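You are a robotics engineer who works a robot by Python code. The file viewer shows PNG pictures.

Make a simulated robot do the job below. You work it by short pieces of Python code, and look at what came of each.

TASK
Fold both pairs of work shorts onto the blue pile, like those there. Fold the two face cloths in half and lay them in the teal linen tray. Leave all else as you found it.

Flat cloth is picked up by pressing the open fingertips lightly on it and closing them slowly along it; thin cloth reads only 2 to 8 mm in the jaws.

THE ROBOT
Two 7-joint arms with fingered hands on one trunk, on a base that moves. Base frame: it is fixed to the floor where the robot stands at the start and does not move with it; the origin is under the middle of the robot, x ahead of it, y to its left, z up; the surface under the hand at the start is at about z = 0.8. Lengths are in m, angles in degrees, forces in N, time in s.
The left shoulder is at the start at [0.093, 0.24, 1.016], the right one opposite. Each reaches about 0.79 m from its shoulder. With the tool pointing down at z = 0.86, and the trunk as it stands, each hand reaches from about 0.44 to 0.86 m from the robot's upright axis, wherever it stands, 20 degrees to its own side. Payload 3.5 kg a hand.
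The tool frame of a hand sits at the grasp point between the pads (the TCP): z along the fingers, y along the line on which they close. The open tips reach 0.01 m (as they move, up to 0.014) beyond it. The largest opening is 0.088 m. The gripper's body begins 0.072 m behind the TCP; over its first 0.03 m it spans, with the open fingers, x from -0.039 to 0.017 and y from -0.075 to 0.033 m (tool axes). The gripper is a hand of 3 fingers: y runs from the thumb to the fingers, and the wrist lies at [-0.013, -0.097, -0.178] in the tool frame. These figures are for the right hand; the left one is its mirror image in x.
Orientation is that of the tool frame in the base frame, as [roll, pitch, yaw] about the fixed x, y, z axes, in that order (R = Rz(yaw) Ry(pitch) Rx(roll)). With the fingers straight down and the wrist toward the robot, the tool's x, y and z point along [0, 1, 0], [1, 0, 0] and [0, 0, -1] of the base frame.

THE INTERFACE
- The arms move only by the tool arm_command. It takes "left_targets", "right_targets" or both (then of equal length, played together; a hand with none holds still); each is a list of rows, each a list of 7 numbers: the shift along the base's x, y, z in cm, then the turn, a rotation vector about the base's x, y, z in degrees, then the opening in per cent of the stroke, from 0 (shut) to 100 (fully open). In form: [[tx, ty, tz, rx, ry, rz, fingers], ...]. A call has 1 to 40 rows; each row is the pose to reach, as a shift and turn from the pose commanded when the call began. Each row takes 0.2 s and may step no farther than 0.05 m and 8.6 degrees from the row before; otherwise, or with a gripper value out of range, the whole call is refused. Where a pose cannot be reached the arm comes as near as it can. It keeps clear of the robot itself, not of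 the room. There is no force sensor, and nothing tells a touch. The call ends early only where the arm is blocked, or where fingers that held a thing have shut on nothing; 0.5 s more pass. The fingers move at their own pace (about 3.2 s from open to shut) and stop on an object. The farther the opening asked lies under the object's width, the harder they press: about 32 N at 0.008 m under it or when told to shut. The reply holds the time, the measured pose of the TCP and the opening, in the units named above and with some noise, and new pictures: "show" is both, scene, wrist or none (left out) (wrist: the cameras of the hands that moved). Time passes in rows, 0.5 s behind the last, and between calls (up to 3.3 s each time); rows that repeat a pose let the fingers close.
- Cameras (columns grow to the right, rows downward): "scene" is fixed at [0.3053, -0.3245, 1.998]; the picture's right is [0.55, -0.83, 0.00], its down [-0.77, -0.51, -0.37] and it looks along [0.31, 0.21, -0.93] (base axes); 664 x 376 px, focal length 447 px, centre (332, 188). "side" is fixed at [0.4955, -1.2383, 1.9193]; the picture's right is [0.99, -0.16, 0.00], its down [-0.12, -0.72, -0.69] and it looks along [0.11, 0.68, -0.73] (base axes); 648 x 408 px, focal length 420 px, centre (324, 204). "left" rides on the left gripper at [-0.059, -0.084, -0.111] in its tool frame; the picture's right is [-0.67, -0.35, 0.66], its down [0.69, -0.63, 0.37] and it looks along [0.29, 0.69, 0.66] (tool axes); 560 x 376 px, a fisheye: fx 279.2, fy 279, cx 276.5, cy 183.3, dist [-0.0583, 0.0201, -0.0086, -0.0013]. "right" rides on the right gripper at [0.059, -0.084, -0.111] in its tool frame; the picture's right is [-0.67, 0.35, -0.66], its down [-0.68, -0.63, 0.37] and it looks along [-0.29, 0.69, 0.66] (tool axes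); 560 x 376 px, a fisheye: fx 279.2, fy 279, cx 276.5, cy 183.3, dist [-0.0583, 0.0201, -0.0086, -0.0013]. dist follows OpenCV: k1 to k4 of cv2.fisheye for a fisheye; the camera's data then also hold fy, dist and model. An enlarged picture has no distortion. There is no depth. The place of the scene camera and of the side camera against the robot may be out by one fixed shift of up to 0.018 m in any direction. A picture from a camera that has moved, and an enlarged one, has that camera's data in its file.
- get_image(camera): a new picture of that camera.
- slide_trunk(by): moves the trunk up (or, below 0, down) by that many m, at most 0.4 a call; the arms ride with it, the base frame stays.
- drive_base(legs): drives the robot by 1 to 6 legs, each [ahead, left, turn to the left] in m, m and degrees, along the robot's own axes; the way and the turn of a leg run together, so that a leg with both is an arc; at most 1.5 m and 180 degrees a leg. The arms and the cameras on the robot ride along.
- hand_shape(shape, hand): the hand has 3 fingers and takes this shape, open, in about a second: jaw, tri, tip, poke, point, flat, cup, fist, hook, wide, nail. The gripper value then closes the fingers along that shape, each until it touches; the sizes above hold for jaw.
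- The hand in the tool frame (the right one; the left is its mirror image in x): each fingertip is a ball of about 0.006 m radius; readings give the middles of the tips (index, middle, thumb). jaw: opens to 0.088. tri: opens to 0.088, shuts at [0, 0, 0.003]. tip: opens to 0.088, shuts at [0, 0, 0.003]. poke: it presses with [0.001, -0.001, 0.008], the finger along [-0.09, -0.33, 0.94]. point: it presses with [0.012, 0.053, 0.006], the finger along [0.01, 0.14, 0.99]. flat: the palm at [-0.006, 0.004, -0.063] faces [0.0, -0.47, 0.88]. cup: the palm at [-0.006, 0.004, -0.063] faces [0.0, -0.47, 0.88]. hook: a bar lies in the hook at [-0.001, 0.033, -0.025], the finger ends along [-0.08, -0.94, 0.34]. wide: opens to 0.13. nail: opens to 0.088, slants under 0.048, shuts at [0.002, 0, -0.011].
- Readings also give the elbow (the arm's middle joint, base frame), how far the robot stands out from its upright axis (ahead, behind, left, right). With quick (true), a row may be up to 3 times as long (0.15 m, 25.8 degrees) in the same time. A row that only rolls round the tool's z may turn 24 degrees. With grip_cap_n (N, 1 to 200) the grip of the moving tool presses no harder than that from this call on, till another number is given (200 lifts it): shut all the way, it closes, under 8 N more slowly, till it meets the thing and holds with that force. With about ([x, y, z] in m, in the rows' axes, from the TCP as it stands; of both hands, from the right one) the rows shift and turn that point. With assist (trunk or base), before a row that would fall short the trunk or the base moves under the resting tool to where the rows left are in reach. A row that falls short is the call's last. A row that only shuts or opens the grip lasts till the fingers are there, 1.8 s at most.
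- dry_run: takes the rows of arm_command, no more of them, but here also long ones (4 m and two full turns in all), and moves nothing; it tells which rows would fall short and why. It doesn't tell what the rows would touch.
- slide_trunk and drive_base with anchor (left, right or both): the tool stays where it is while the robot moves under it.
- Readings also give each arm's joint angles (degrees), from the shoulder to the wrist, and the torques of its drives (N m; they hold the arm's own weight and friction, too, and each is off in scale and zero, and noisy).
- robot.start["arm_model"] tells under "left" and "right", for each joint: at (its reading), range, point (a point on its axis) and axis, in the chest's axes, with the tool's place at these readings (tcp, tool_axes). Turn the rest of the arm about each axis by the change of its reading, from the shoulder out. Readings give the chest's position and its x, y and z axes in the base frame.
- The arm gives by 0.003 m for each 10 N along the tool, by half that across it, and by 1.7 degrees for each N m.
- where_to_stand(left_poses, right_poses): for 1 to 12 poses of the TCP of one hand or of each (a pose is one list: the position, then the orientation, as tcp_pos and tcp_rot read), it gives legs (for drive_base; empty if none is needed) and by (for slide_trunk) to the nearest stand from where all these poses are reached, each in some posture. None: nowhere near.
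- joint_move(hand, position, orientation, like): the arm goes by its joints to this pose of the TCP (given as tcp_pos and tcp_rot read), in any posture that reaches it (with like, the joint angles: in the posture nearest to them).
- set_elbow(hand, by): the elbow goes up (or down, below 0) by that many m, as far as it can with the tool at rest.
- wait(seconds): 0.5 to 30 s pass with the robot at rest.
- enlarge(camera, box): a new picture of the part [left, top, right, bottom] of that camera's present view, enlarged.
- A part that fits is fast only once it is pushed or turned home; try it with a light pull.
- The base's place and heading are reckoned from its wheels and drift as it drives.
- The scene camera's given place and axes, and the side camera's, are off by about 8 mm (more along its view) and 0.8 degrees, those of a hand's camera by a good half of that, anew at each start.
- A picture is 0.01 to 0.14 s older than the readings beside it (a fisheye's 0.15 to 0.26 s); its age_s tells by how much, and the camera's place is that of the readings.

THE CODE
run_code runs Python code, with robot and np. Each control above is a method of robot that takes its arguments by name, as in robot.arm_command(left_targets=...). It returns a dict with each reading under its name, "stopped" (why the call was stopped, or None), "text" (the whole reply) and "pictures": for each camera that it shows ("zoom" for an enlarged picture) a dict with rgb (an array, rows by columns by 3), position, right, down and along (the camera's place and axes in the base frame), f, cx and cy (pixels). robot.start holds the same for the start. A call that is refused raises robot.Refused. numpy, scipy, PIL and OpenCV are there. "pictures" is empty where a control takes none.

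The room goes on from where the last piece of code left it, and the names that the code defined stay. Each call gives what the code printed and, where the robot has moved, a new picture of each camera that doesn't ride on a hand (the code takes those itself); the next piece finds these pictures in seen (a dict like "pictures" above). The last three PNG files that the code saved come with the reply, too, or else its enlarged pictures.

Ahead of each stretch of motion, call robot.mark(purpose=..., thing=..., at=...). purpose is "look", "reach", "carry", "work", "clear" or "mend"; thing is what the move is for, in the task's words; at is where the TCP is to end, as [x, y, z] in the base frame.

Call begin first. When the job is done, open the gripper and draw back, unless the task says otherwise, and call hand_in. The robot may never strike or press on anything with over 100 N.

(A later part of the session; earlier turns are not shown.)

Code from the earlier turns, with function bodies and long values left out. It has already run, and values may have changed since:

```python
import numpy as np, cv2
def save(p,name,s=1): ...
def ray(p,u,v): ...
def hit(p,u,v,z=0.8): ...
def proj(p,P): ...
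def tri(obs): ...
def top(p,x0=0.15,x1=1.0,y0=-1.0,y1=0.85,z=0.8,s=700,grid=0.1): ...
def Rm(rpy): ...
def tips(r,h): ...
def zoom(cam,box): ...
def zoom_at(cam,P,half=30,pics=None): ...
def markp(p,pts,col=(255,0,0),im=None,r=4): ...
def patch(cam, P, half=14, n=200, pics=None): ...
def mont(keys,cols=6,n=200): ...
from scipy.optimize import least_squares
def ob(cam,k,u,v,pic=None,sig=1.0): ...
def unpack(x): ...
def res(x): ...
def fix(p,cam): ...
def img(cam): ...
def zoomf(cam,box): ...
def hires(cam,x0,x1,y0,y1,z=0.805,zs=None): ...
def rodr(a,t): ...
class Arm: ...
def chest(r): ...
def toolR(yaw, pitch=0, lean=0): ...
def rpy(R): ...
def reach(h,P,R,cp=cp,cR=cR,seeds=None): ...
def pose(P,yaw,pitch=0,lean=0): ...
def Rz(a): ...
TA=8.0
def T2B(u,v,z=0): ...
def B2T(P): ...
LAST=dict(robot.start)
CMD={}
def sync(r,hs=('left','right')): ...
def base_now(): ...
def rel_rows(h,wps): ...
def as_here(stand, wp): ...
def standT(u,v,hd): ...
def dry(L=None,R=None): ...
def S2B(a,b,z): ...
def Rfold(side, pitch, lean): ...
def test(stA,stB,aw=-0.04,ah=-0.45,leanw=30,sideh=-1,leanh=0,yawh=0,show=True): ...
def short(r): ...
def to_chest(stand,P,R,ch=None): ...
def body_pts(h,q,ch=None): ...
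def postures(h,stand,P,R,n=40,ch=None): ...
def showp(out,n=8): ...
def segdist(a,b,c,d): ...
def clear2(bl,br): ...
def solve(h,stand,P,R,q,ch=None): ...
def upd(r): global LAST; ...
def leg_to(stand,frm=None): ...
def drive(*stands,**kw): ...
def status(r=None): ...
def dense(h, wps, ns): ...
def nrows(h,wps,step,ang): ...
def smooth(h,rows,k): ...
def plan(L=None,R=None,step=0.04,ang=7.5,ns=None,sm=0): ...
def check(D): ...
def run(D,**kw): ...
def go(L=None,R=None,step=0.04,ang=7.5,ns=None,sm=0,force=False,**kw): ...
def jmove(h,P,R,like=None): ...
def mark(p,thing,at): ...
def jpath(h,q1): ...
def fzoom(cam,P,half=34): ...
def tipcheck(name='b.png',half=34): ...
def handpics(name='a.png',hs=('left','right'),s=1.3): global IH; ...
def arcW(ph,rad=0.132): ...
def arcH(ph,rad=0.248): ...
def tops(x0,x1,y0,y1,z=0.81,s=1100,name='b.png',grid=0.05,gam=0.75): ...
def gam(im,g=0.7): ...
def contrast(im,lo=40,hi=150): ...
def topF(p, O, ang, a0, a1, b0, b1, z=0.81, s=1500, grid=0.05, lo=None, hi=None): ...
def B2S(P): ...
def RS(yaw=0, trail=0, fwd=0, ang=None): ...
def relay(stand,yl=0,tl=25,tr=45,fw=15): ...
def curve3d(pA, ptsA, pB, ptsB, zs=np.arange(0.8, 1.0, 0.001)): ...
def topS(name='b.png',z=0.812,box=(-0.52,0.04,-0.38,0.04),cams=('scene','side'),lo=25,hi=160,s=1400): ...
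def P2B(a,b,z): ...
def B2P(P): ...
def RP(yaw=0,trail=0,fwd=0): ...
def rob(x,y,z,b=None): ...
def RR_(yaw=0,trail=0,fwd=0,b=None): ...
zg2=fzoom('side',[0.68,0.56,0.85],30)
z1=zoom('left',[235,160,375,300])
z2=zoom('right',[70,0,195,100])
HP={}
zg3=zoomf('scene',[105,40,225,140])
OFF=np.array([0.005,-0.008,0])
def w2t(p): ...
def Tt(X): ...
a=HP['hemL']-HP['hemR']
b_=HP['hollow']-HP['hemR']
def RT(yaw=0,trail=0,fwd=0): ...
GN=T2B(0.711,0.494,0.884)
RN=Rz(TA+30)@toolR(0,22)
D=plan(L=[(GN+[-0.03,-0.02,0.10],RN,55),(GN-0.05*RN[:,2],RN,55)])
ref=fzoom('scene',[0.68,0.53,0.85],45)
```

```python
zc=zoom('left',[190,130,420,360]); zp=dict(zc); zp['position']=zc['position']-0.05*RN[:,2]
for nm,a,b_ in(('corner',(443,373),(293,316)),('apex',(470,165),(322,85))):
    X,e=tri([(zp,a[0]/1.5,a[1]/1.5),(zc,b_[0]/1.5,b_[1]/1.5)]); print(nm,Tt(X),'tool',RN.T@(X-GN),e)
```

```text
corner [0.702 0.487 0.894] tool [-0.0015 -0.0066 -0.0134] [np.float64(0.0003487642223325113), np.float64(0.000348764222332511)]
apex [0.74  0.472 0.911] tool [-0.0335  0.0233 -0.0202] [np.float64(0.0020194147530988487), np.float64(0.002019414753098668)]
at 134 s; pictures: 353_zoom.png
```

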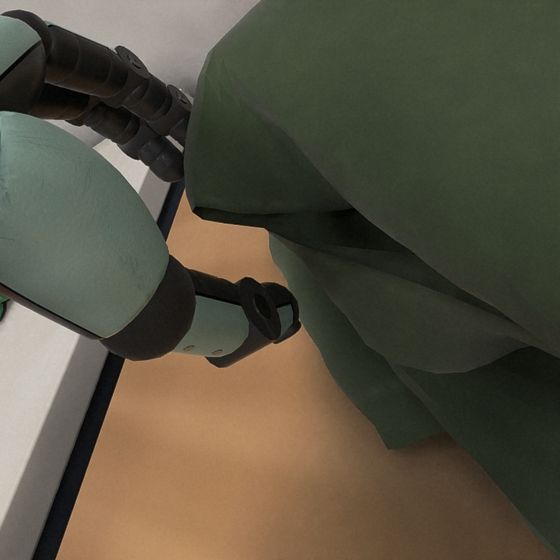

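```python
G2=GN-0.014*RN[:,0]+0.002*RN[:,2]
mark('work','green work shorts, pinch the free corner',G2)
r=go(L=[(G2,RN,48),(G2,RN,0),(G2,RN,0)],ns=[2,9,1],grip_cap_n=10); status(); print(LAST['left_fingertips'],LAST['left_joint torques']); handpics()
save(contrast(zoom('left',[190,130,420,360])['rgb'],10,120),'b.png',1.5)
now=fzoom('scene',[0.68,0.53,0.85],45); save(np.hstack([ref['rgb'],now['rgb']]),'c.png')
```

```text
left [0.6441, 0.5781, 0.8816] err [-0.4  0.5 -0.5] w 0.0109 q [73.3, 44.8, -28.3, 76.4, 38.7, -94.6, 85.8] elb [0.25, 0.579, 0.926]
right [0.4939, 0.0684, 1.0401] err [ 0.2  0.5 -0.1] w 0.0691 q [96.0, 71.6, -38.4, 119.2, 106.5, -108.0, 85.7] elb [0.32, -0.238, 1.076]
chest [-0.0053, 0.1678, 1.0241] t 137.5
[[-0.0037, 0.0086, 0.0025], [0.0097, 0.0094, 0.0023], [-0.0015, -0.0048, -0.0003]] [14.8, 6.34, 4.58, 2.65, -0.36, 0.1, 0.11]
at 138 s; pictures: scene, side, a.png, b.png, c.png
```

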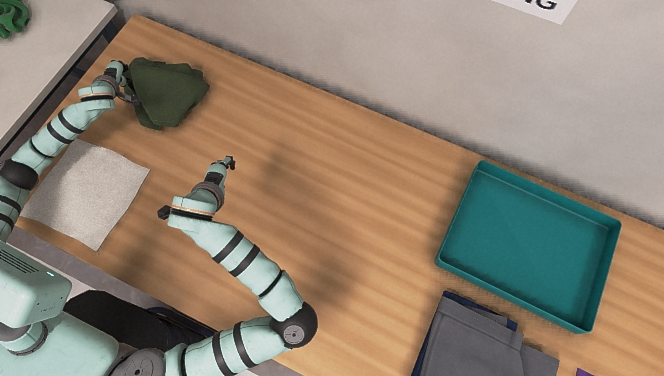

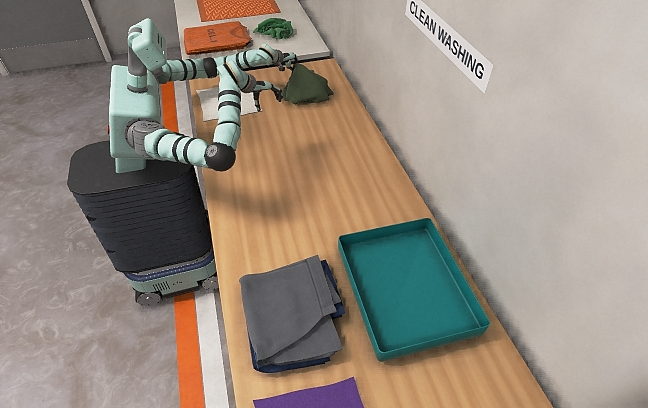

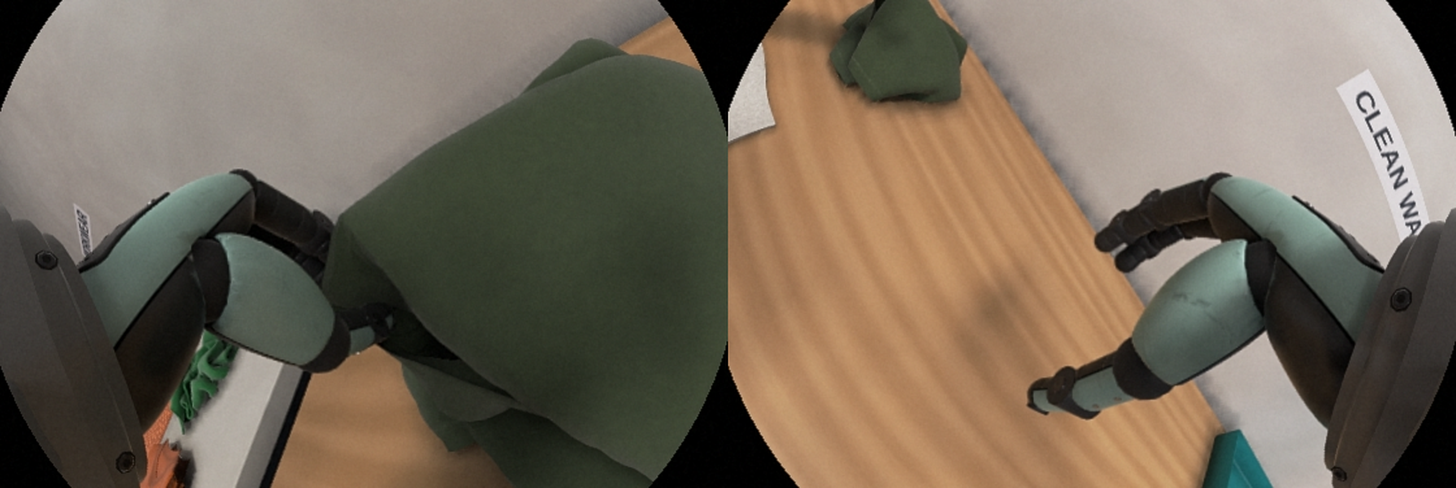

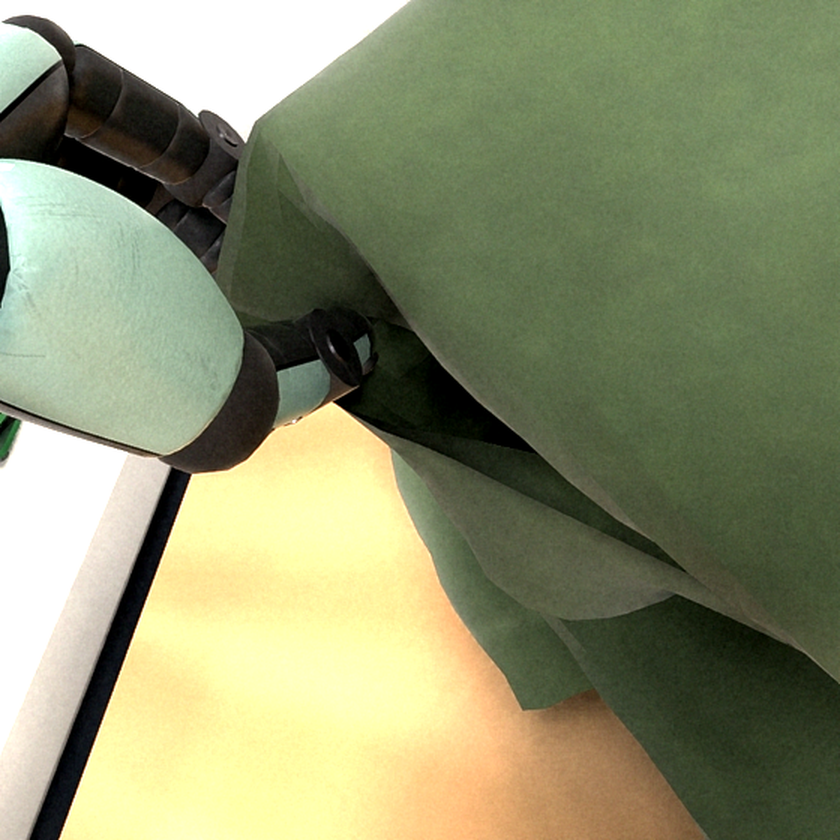

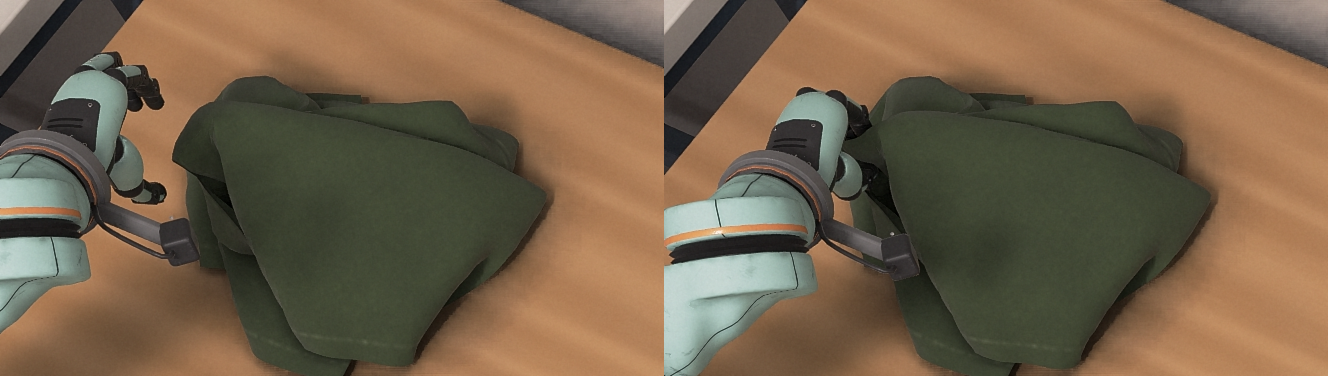

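```python
G3=T2B(0.68,0.42,1.17); R3=Rz(TA+10)@toolR(0,30)
mark('carry','green work shorts, lift to unfold',G3)
r=go(L=[(G2+[0,0,0.02],RN,0),(T2B(0.70,0.45,1.02),Rz(TA+20)@toolR(0,26),0),(G3,R3,0)],ns=[2,4,5],sm=1,grip_cap_n=26); status(); handpics()
save(contrast(fzoom('scene',[0.65,0.5,0.95],65)['rgb'],10,120),'b.png',1.8); save(contrast(fzoom('side',[0.65,0.5,0.97],55)['rgb'],10,120),'c.png',1.8)
```

```text
left [0.6156, 0.5112, 1.169] err [ 0.7  0.6 -1. ] w 0.0035 q [100.3, 48.1, -19.3, 78.1, 61.9, -108.8, 66.2] elb [0.281, 0.561, 1.06]
right [0.4944, 0.0685, 1.0398] err [ 0.7  0.6 -0.4] w 0.0691 q [96.2, 71.6, -38.4, 119.2, 106.6, -108.1, 85.8] elb [0.321, -0.238, 1.076]
chest [-0.0045, 0.168, 1.0233] t 140.3
at 141 s; pictures: scene, side, a.png, b.png, c.png
```

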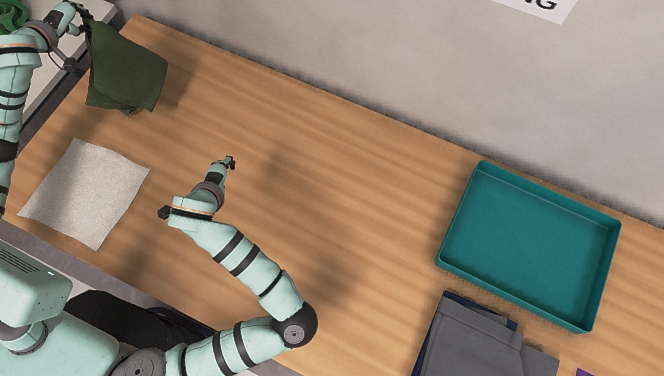

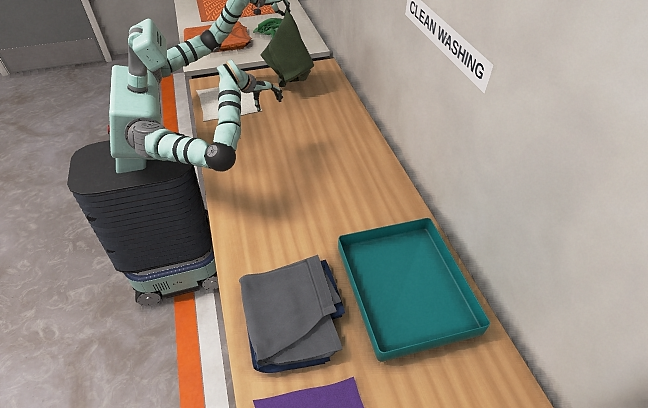

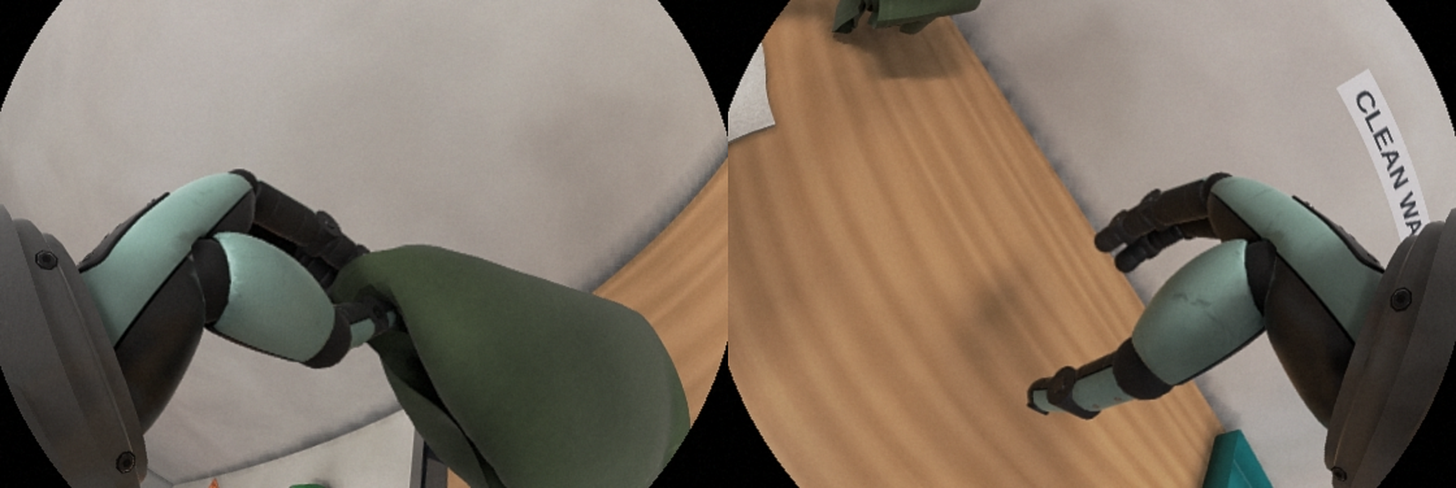

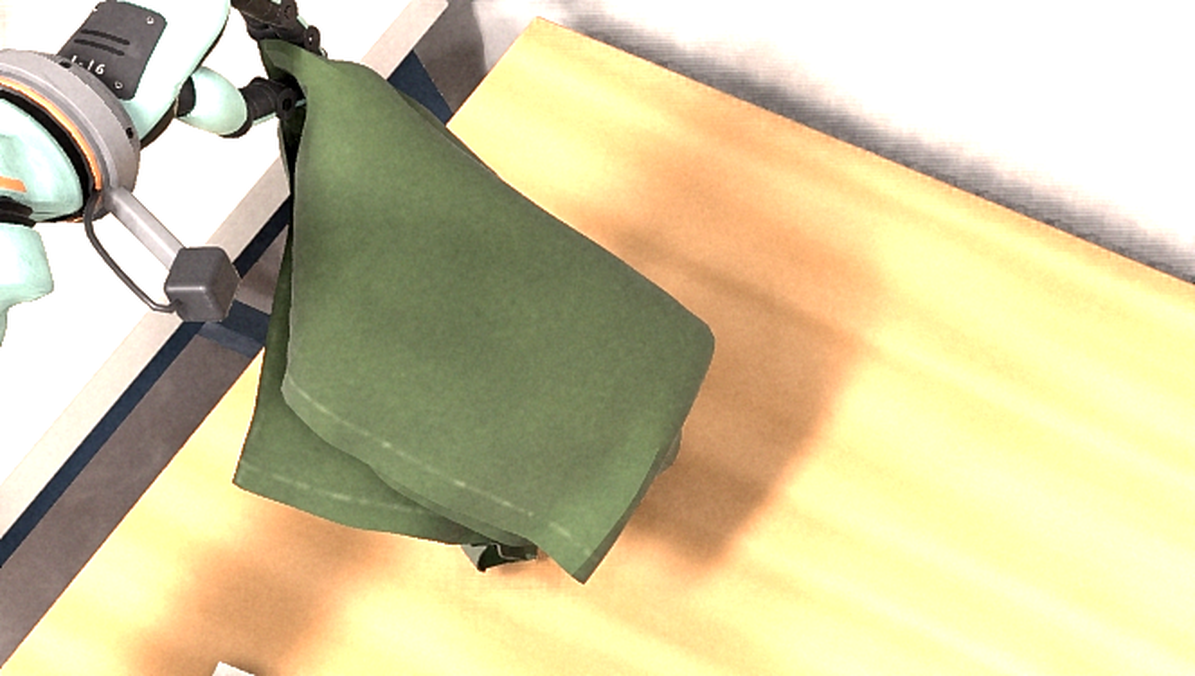

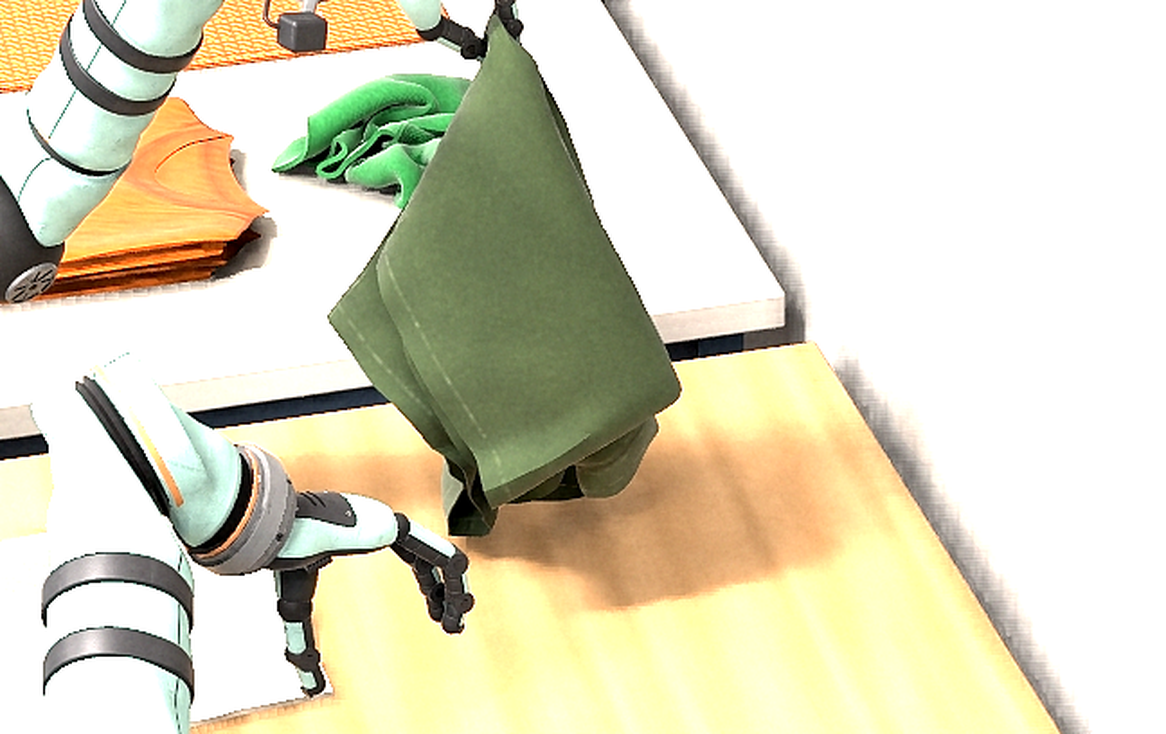

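```python
G3=T2B(0.6,0.28,1.24); R3=Rz(TA-15)@toolR(0,32)
mark('carry','green work shorts to the free part of the table',T2B(0.6,0.03,1.24))
r=go(L=[(G3,R3,0)],R=[(T2B(0.47,-0.08,0.98),Rz(TA+45)@toolR(0,25),80)],step=0.03)
r=drive(standT(-0.06,-0.08,0)); status(); handpics()
Gc=CMD['left'][0]-[0,0,0.22]
save(contrast(fzoom('scene',Gc,70)['rgb'],10,120),'b.png',1.8); save(contrast(fzoom('side',Gc,60)['rgb'],10,120),'c.png',1.8)
```

```text
base [-0.0455, -0.0854, 8.2] t 146.3
left [0.579, 0.1188, 1.24] err [0. 0. 0.] w 0.0 q [109.5, 42.0, -17.5, 85.5, 80.3, -114.7, 65.5] elb [0.316, 0.279, 1.098]
right [0.5035, -0.2563, 0.9794] err [0. 0. 0.] w 0.0691 q [36.5, 76.6, 9.4, 121.7, 112.9, -67.5, 17.1] elb [0.237, -0.571, 0.96]
chest [0.0197, -0.0792, 1.0243] t 146.3
at 147 s; pictures: scene, side, a.png, b.png, c.png
```

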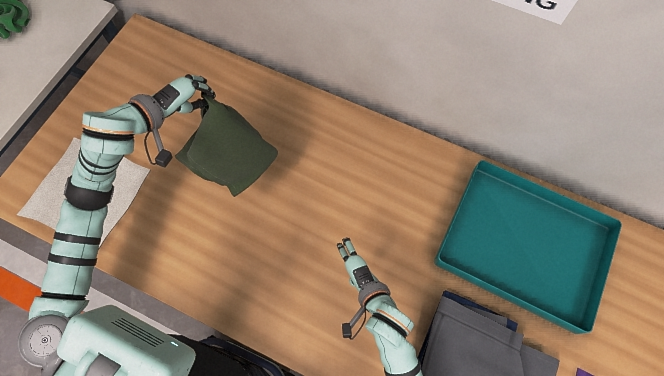

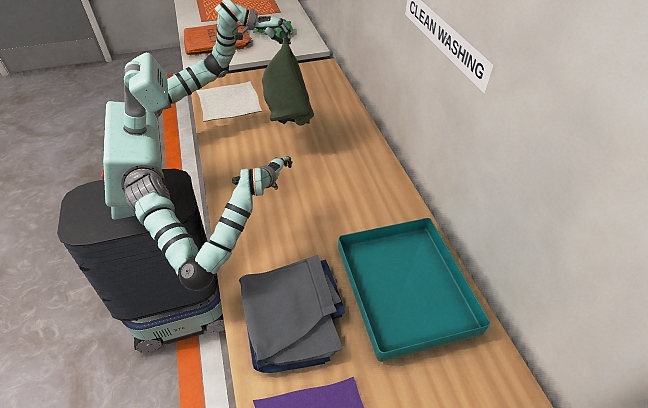

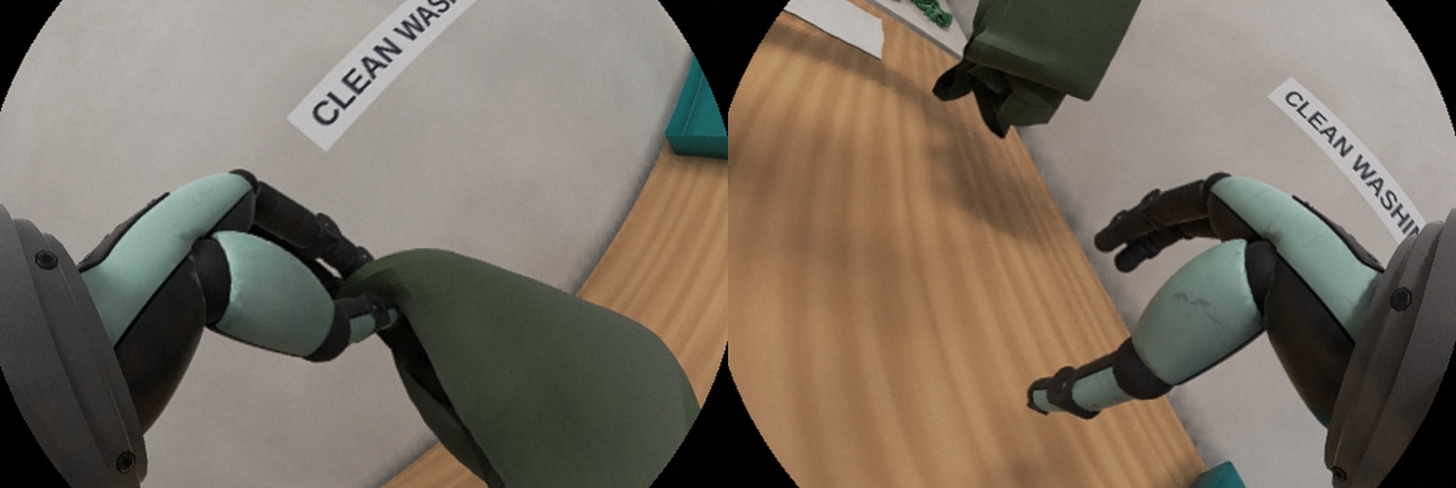

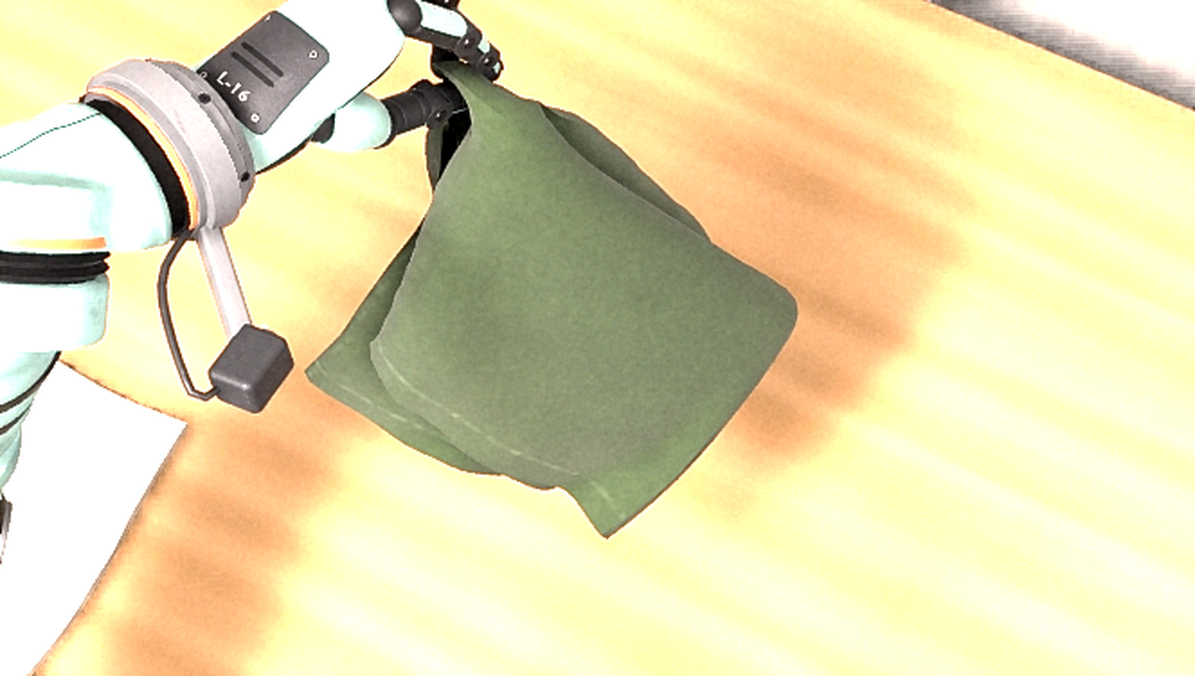

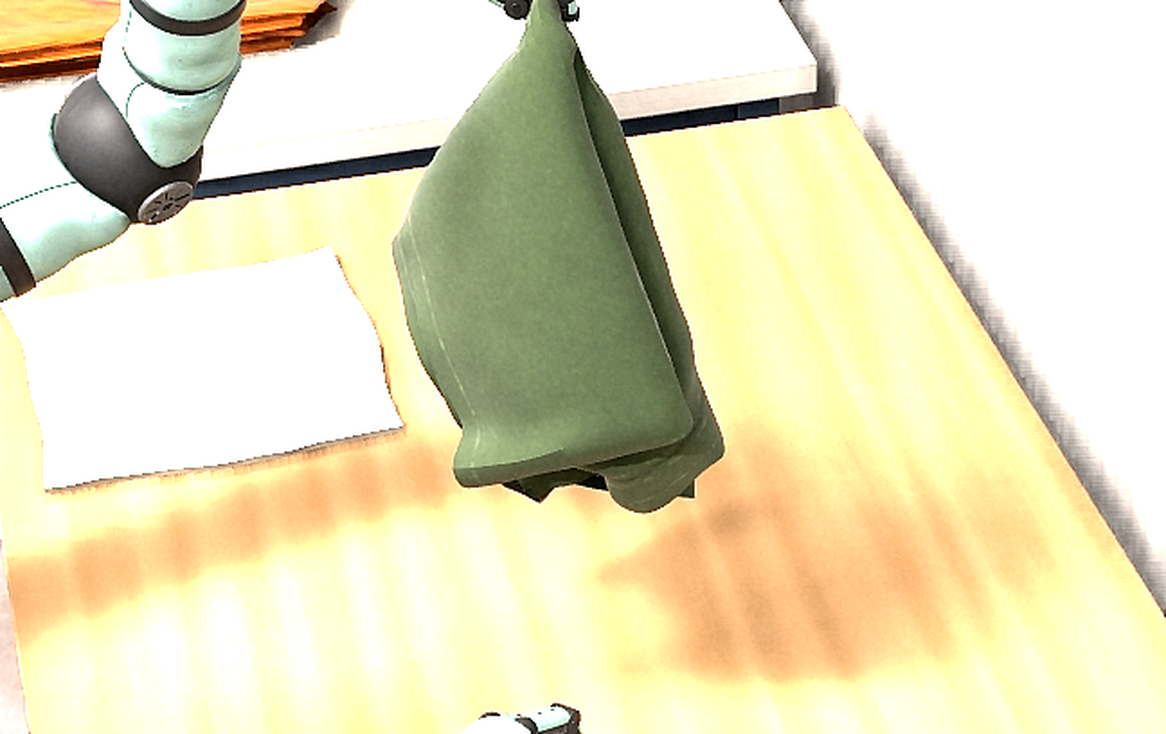

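```python
z2=zoom('right',[145,0,325,115]); save(contrast(z2['rgb'],0,90),'a.png',2)
z3=fzoom('side',CMD['left'][0]-[-0.02,0,0.33],30); save(contrast(z3['rgb'],0,100),'b.png',1.8)
save(contrast(zoom('left',[220,150,380,310])['rgb'],0,100),'c.png',1.4); print(LAST['left_fingertips'])
```

```text
[[-0.0062, 0.0089, 0.0034], [0.0086, 0.0016, 0.001], [-0.0025, -0.0045, 0.002]]
at 151 s; pictures: a.png, b.png, c.png
```

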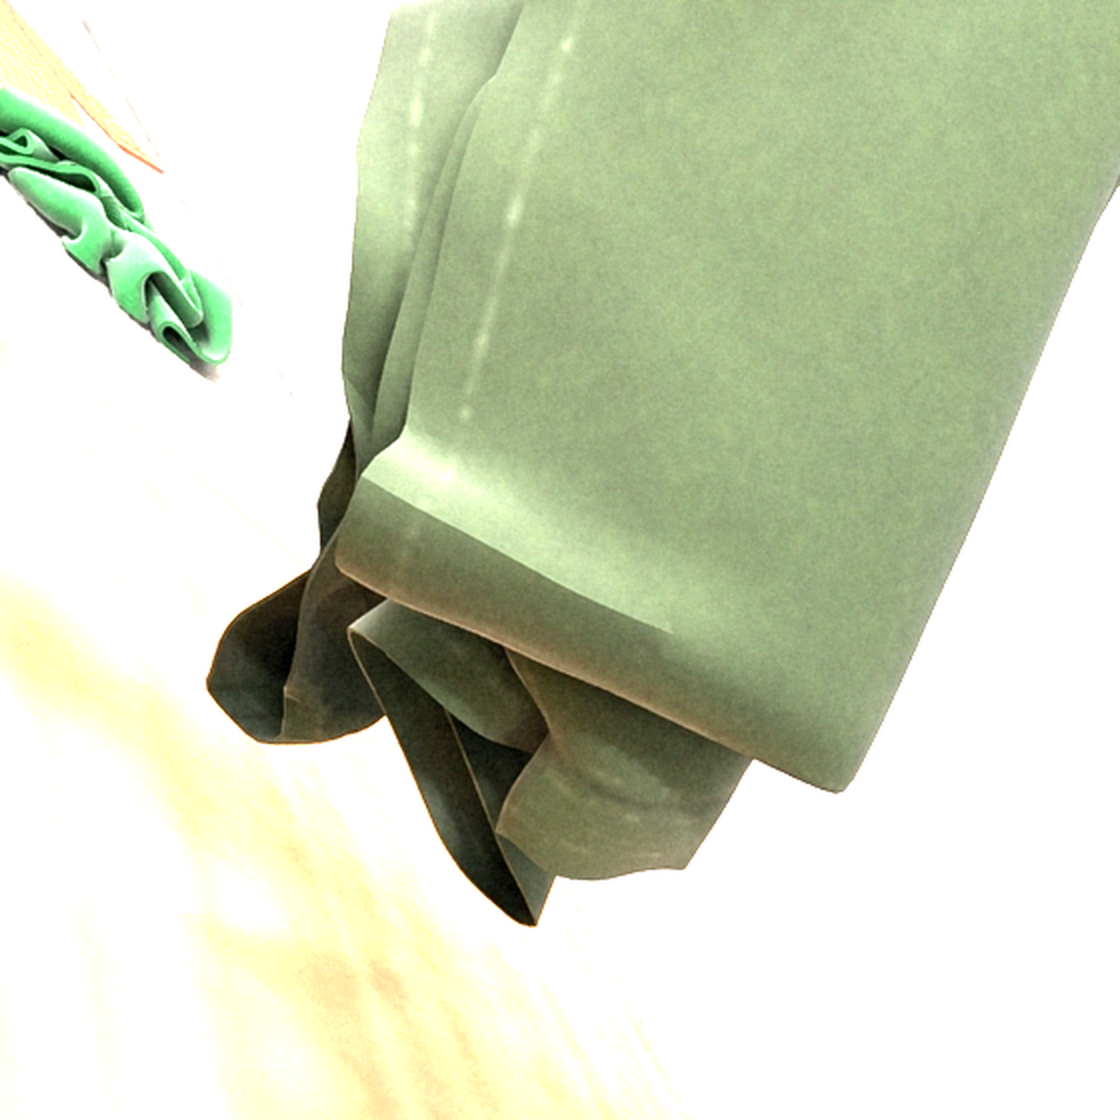

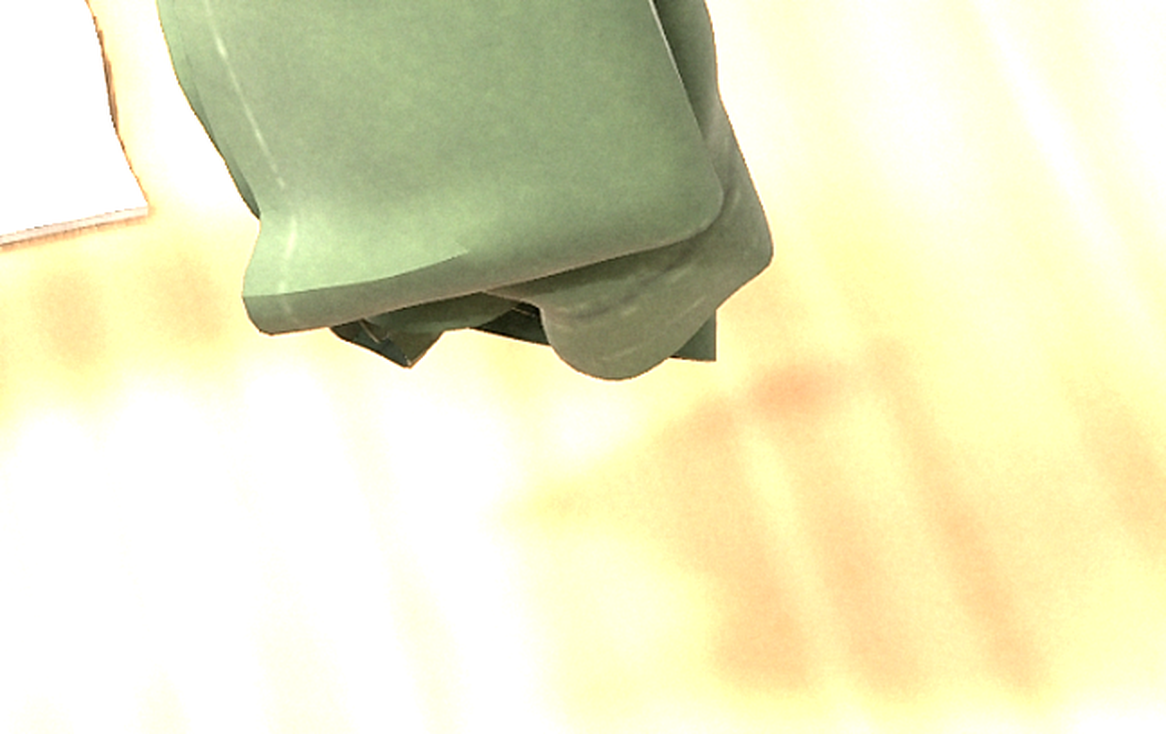

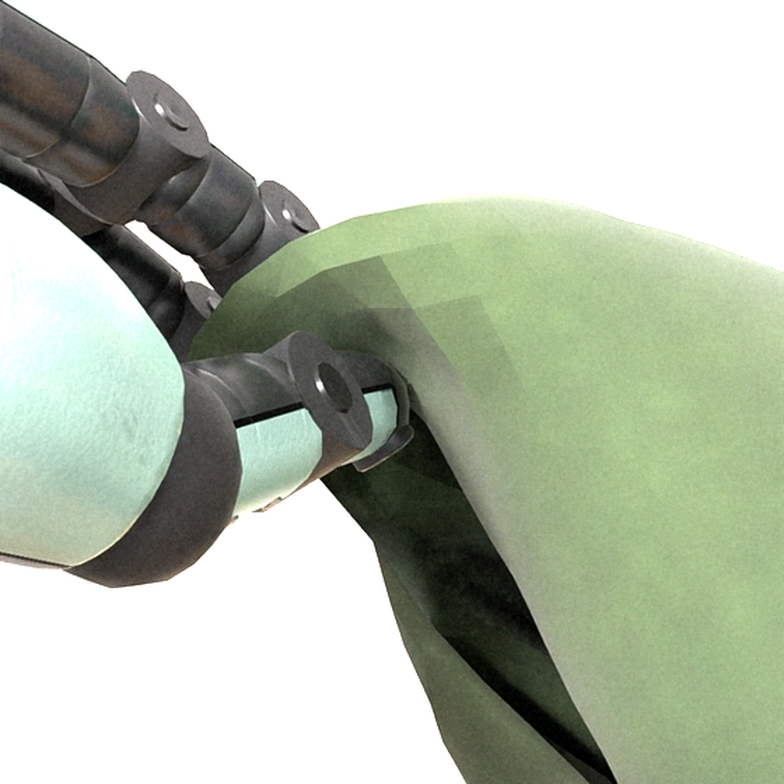

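```python
for nm,a,b_ in (('A',(535,922),(716,360)),('B',(685,868),(772,262)),('C',(350,630),(410,365)),('C2',(265,742),(410,365)),('D',(497,830),(550,345)),('hem out',(338,560),(268,332)),('fold',(845,790),(718,215))):
    X,e=tri([(z2,a[0]/2,a[1]/2),(w2t(z3),b_[0]/1.8,b_[1]/1.8)]); HP[nm]=X; print(nm,Tt(X),np.round(e,4),'from pinch %.3f'%np.linalg.norm(X-CMD['left'][0]))
print(Tt(CMD['left'][0]),Tt(z2['position']))
tipcheck('c.png')
```

```text
A [0.661 0.022 0.901] [0.0065 0.0065] from pinch 0.347
B [ 0.672 -0.004  0.957] [0.0041 0.0041] from pinch 0.298
C [0.549 0.017 0.938] [0.0073 0.0073] from pinch 0.306
C2 [0.569 0.073 0.883] [0.0062 0.0062] from pinch 0.360
D [0.604 0.002 0.931] [0.0092 0.0092] from pinch 0.312
hem out [ 0.512 -0.006  0.964] [0.0053 0.0053] from pinch 0.290
fold [ 0.64  -0.064  1.022] [0.0036 0.0036] from pinch 0.246
[0.59  0.037 1.24 ] [ 0.335 -0.369  1.045]
at 155 s; pictures: c.png
```

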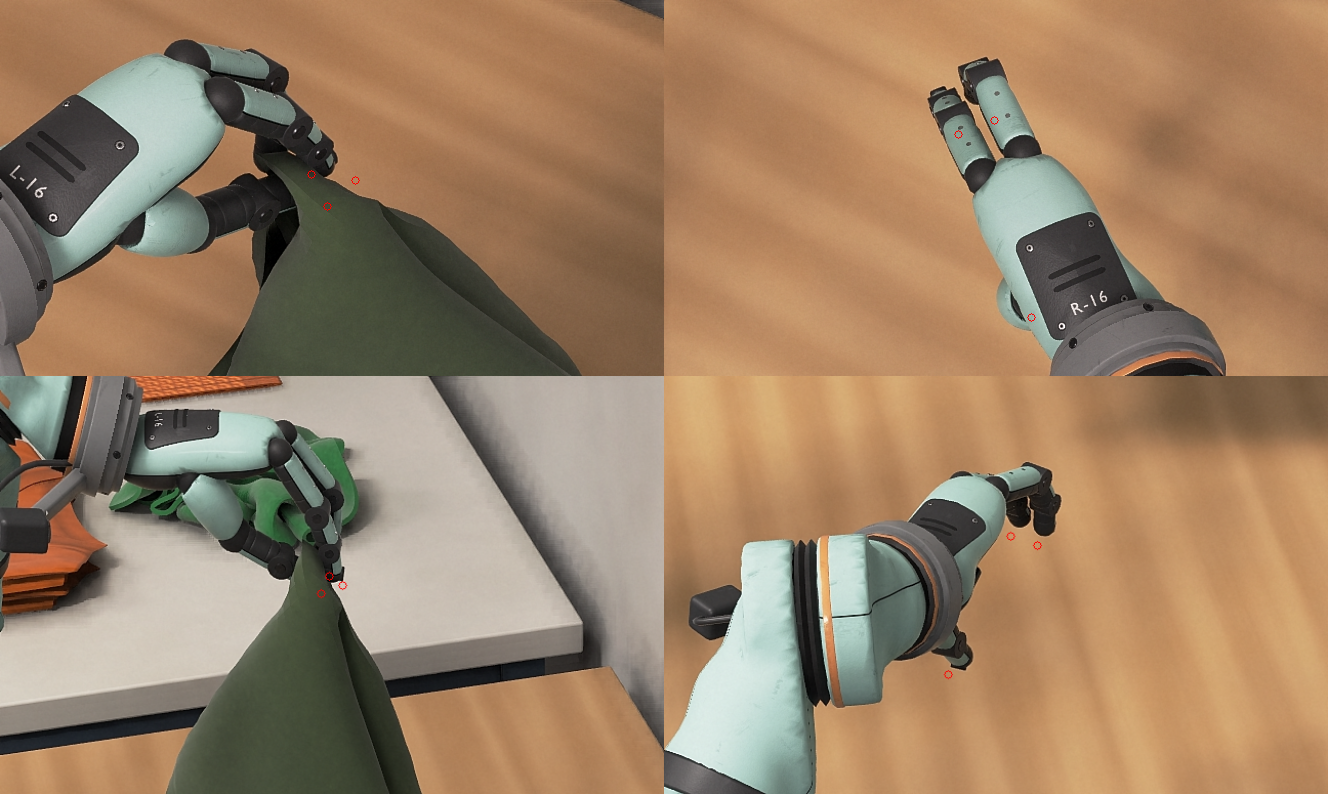

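```python
TC={}
def tipcheck(name='b.png',half=34,off=None):
    rows=[]
    for cam in('scene','side'):
        ims=[]
        for h in('left','right'):
            t=tips(LAST,h)-(OFF if off is None else off); p=fzoom(cam,t.mean(0),half); TC[cam,h]=(p,tips(LAST,h))
            ims.append(np.pad(markp(p,t),((0,0),(0,664-p['rgb'].shape[1]),(0,0))))
        rows.append(np.hstack(ims))
    save(np.vstack(rows),name)
def fitoff(obs):
    # obs: (cam,hand,tip index,u,v) in the montage of tipcheck
    def f(o): return np.concatenate([(proj(TC[c,h][0],TC[c,h][1][i]-[o[0],o[1],0])-[u%664,v-(376 if c=='side' else 0)]) for c,h,i,u,v in obs])
    s_=least_squares(f,[0,0]); print(s_.x,s_.fun.round(0)); return np.r_[s_.x,0]
OFF=np.array([0.002,-0.016,0])
G3=T2B(0.54,0.02,1.33); R3=Rz(TA-72)@toolR(0,46)
RA=RT(0,72,0)
mark('reach','green work shorts, waist corner',T2B(0.57,-0.05,1.0))
r=go(L=[(G3,R3,0)],R=[(T2B(0.53,-0.22,1.01),RA,60)],step=0.02,ang=6); status(); handpics()
z3=fzoom('side',CMD['left'][0]-[0,0,0.30],34); save(contrast(z3['rgb'],0,100),'b.png',1.8)
tipcheck('c.png')
```

```text
left [0.5318, 0.0969, 1.3302] err [-0.2  1.9  0.2] w 0.0 q [117.8, 37.2, 6.1, 53.4, 120.2, -107.8, 12.2] elb [0.314, 0.254, 1.136]
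right [0.5557, -0.1423, 1.0098] err [ 0.2  1.8 -0.2] w 0.0538 q [55.2, 67.1, -16.1, 111.6, 102.3, -46.1, 82.3] elb [0.302, -0.522, 0.942]
chest [0.0204, -0.0775, 1.0237] t 158.1
at 159 s; pictures: scene, side, a.png, b.png, c.png
```

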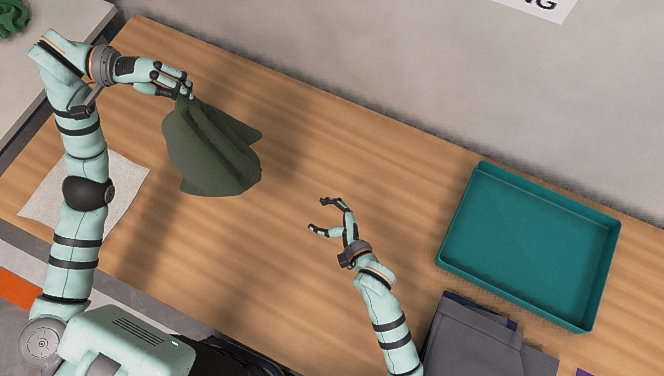

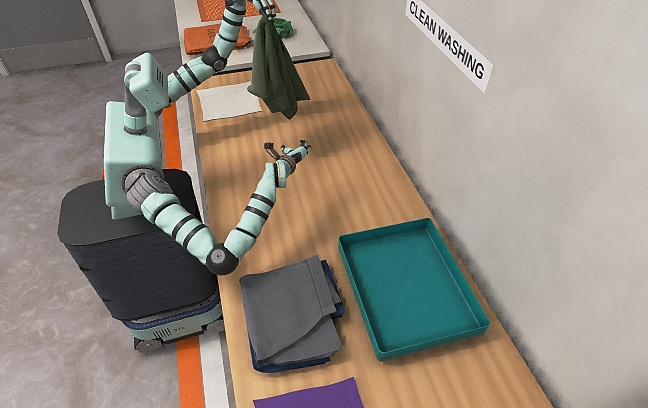

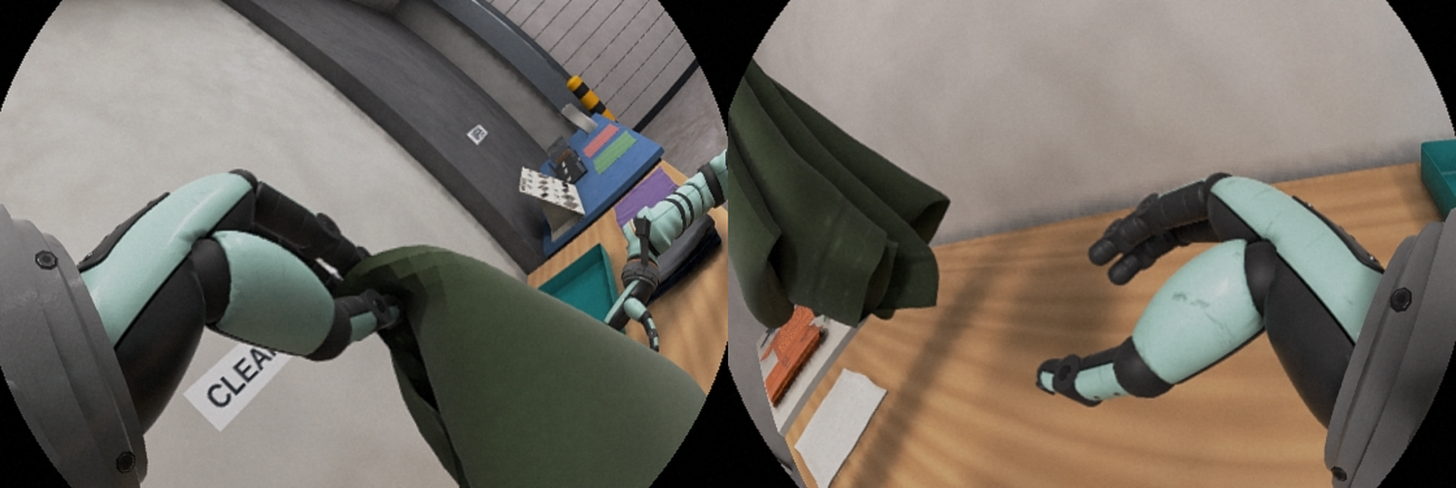

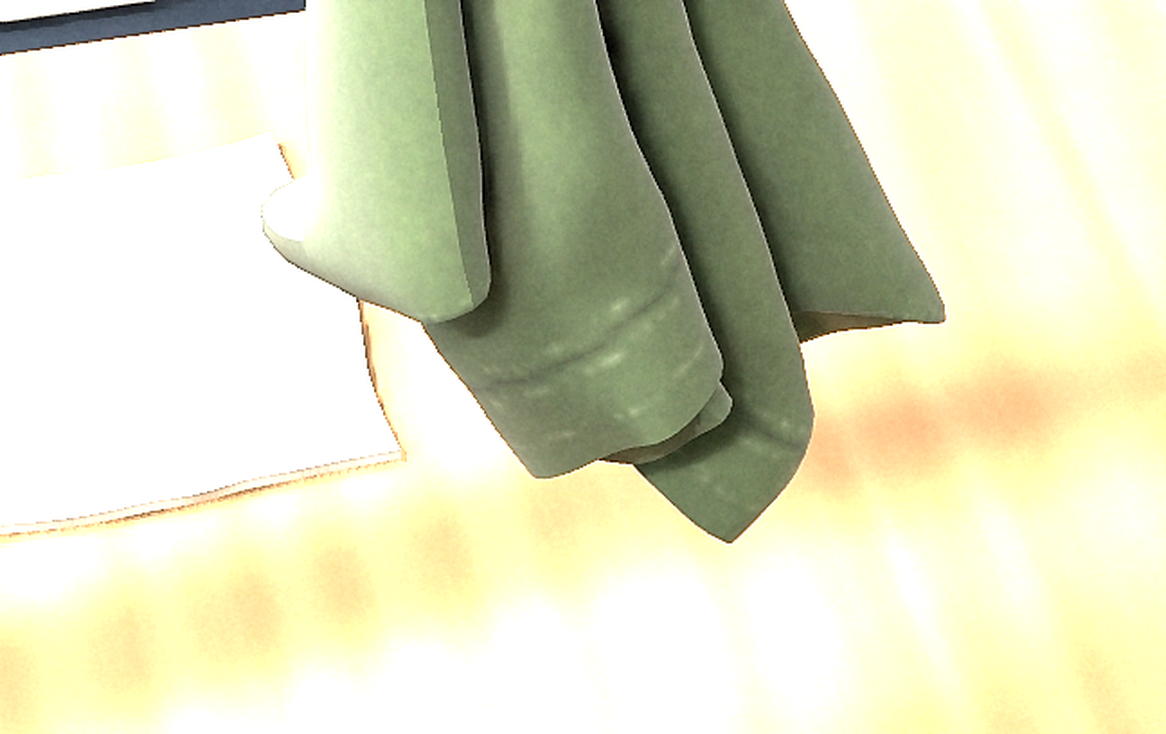

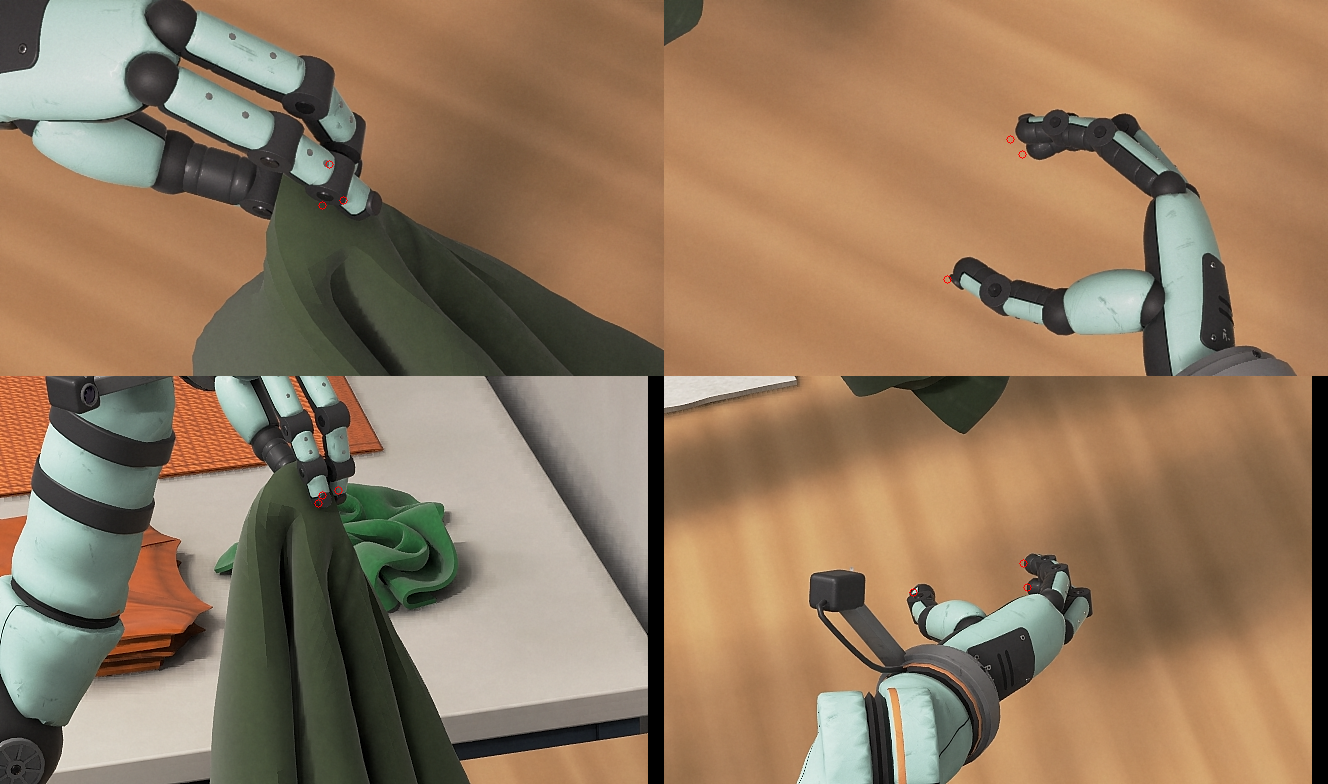

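```python
OFF=fitoff([('scene','right',0,1029,131),('scene','right',1,1040,147),('scene','right',2,967,272),('side','right',2,925,595),('side','right',0,1035,563),('side','right',1,1040,587),('scene','left',0,366,201)])
z2=zoom('right',[0,90,200,270]); save(contrast(z2['rgb'],0,90),'a.png',1.8)
z4=fzoom('scene',CMD['left'][0]-[0,0.03,0.28],40); save(contrast(z4['rgb'],0,100),'b.png',1.8)
```

```text
[-0.0041 -0.0114] [-1.  3. -1.  1. -2.  1. -1.  1. -1.  4. -2.  4.  1. -8.]
at 162 s; pictures: a.png, b.png
```

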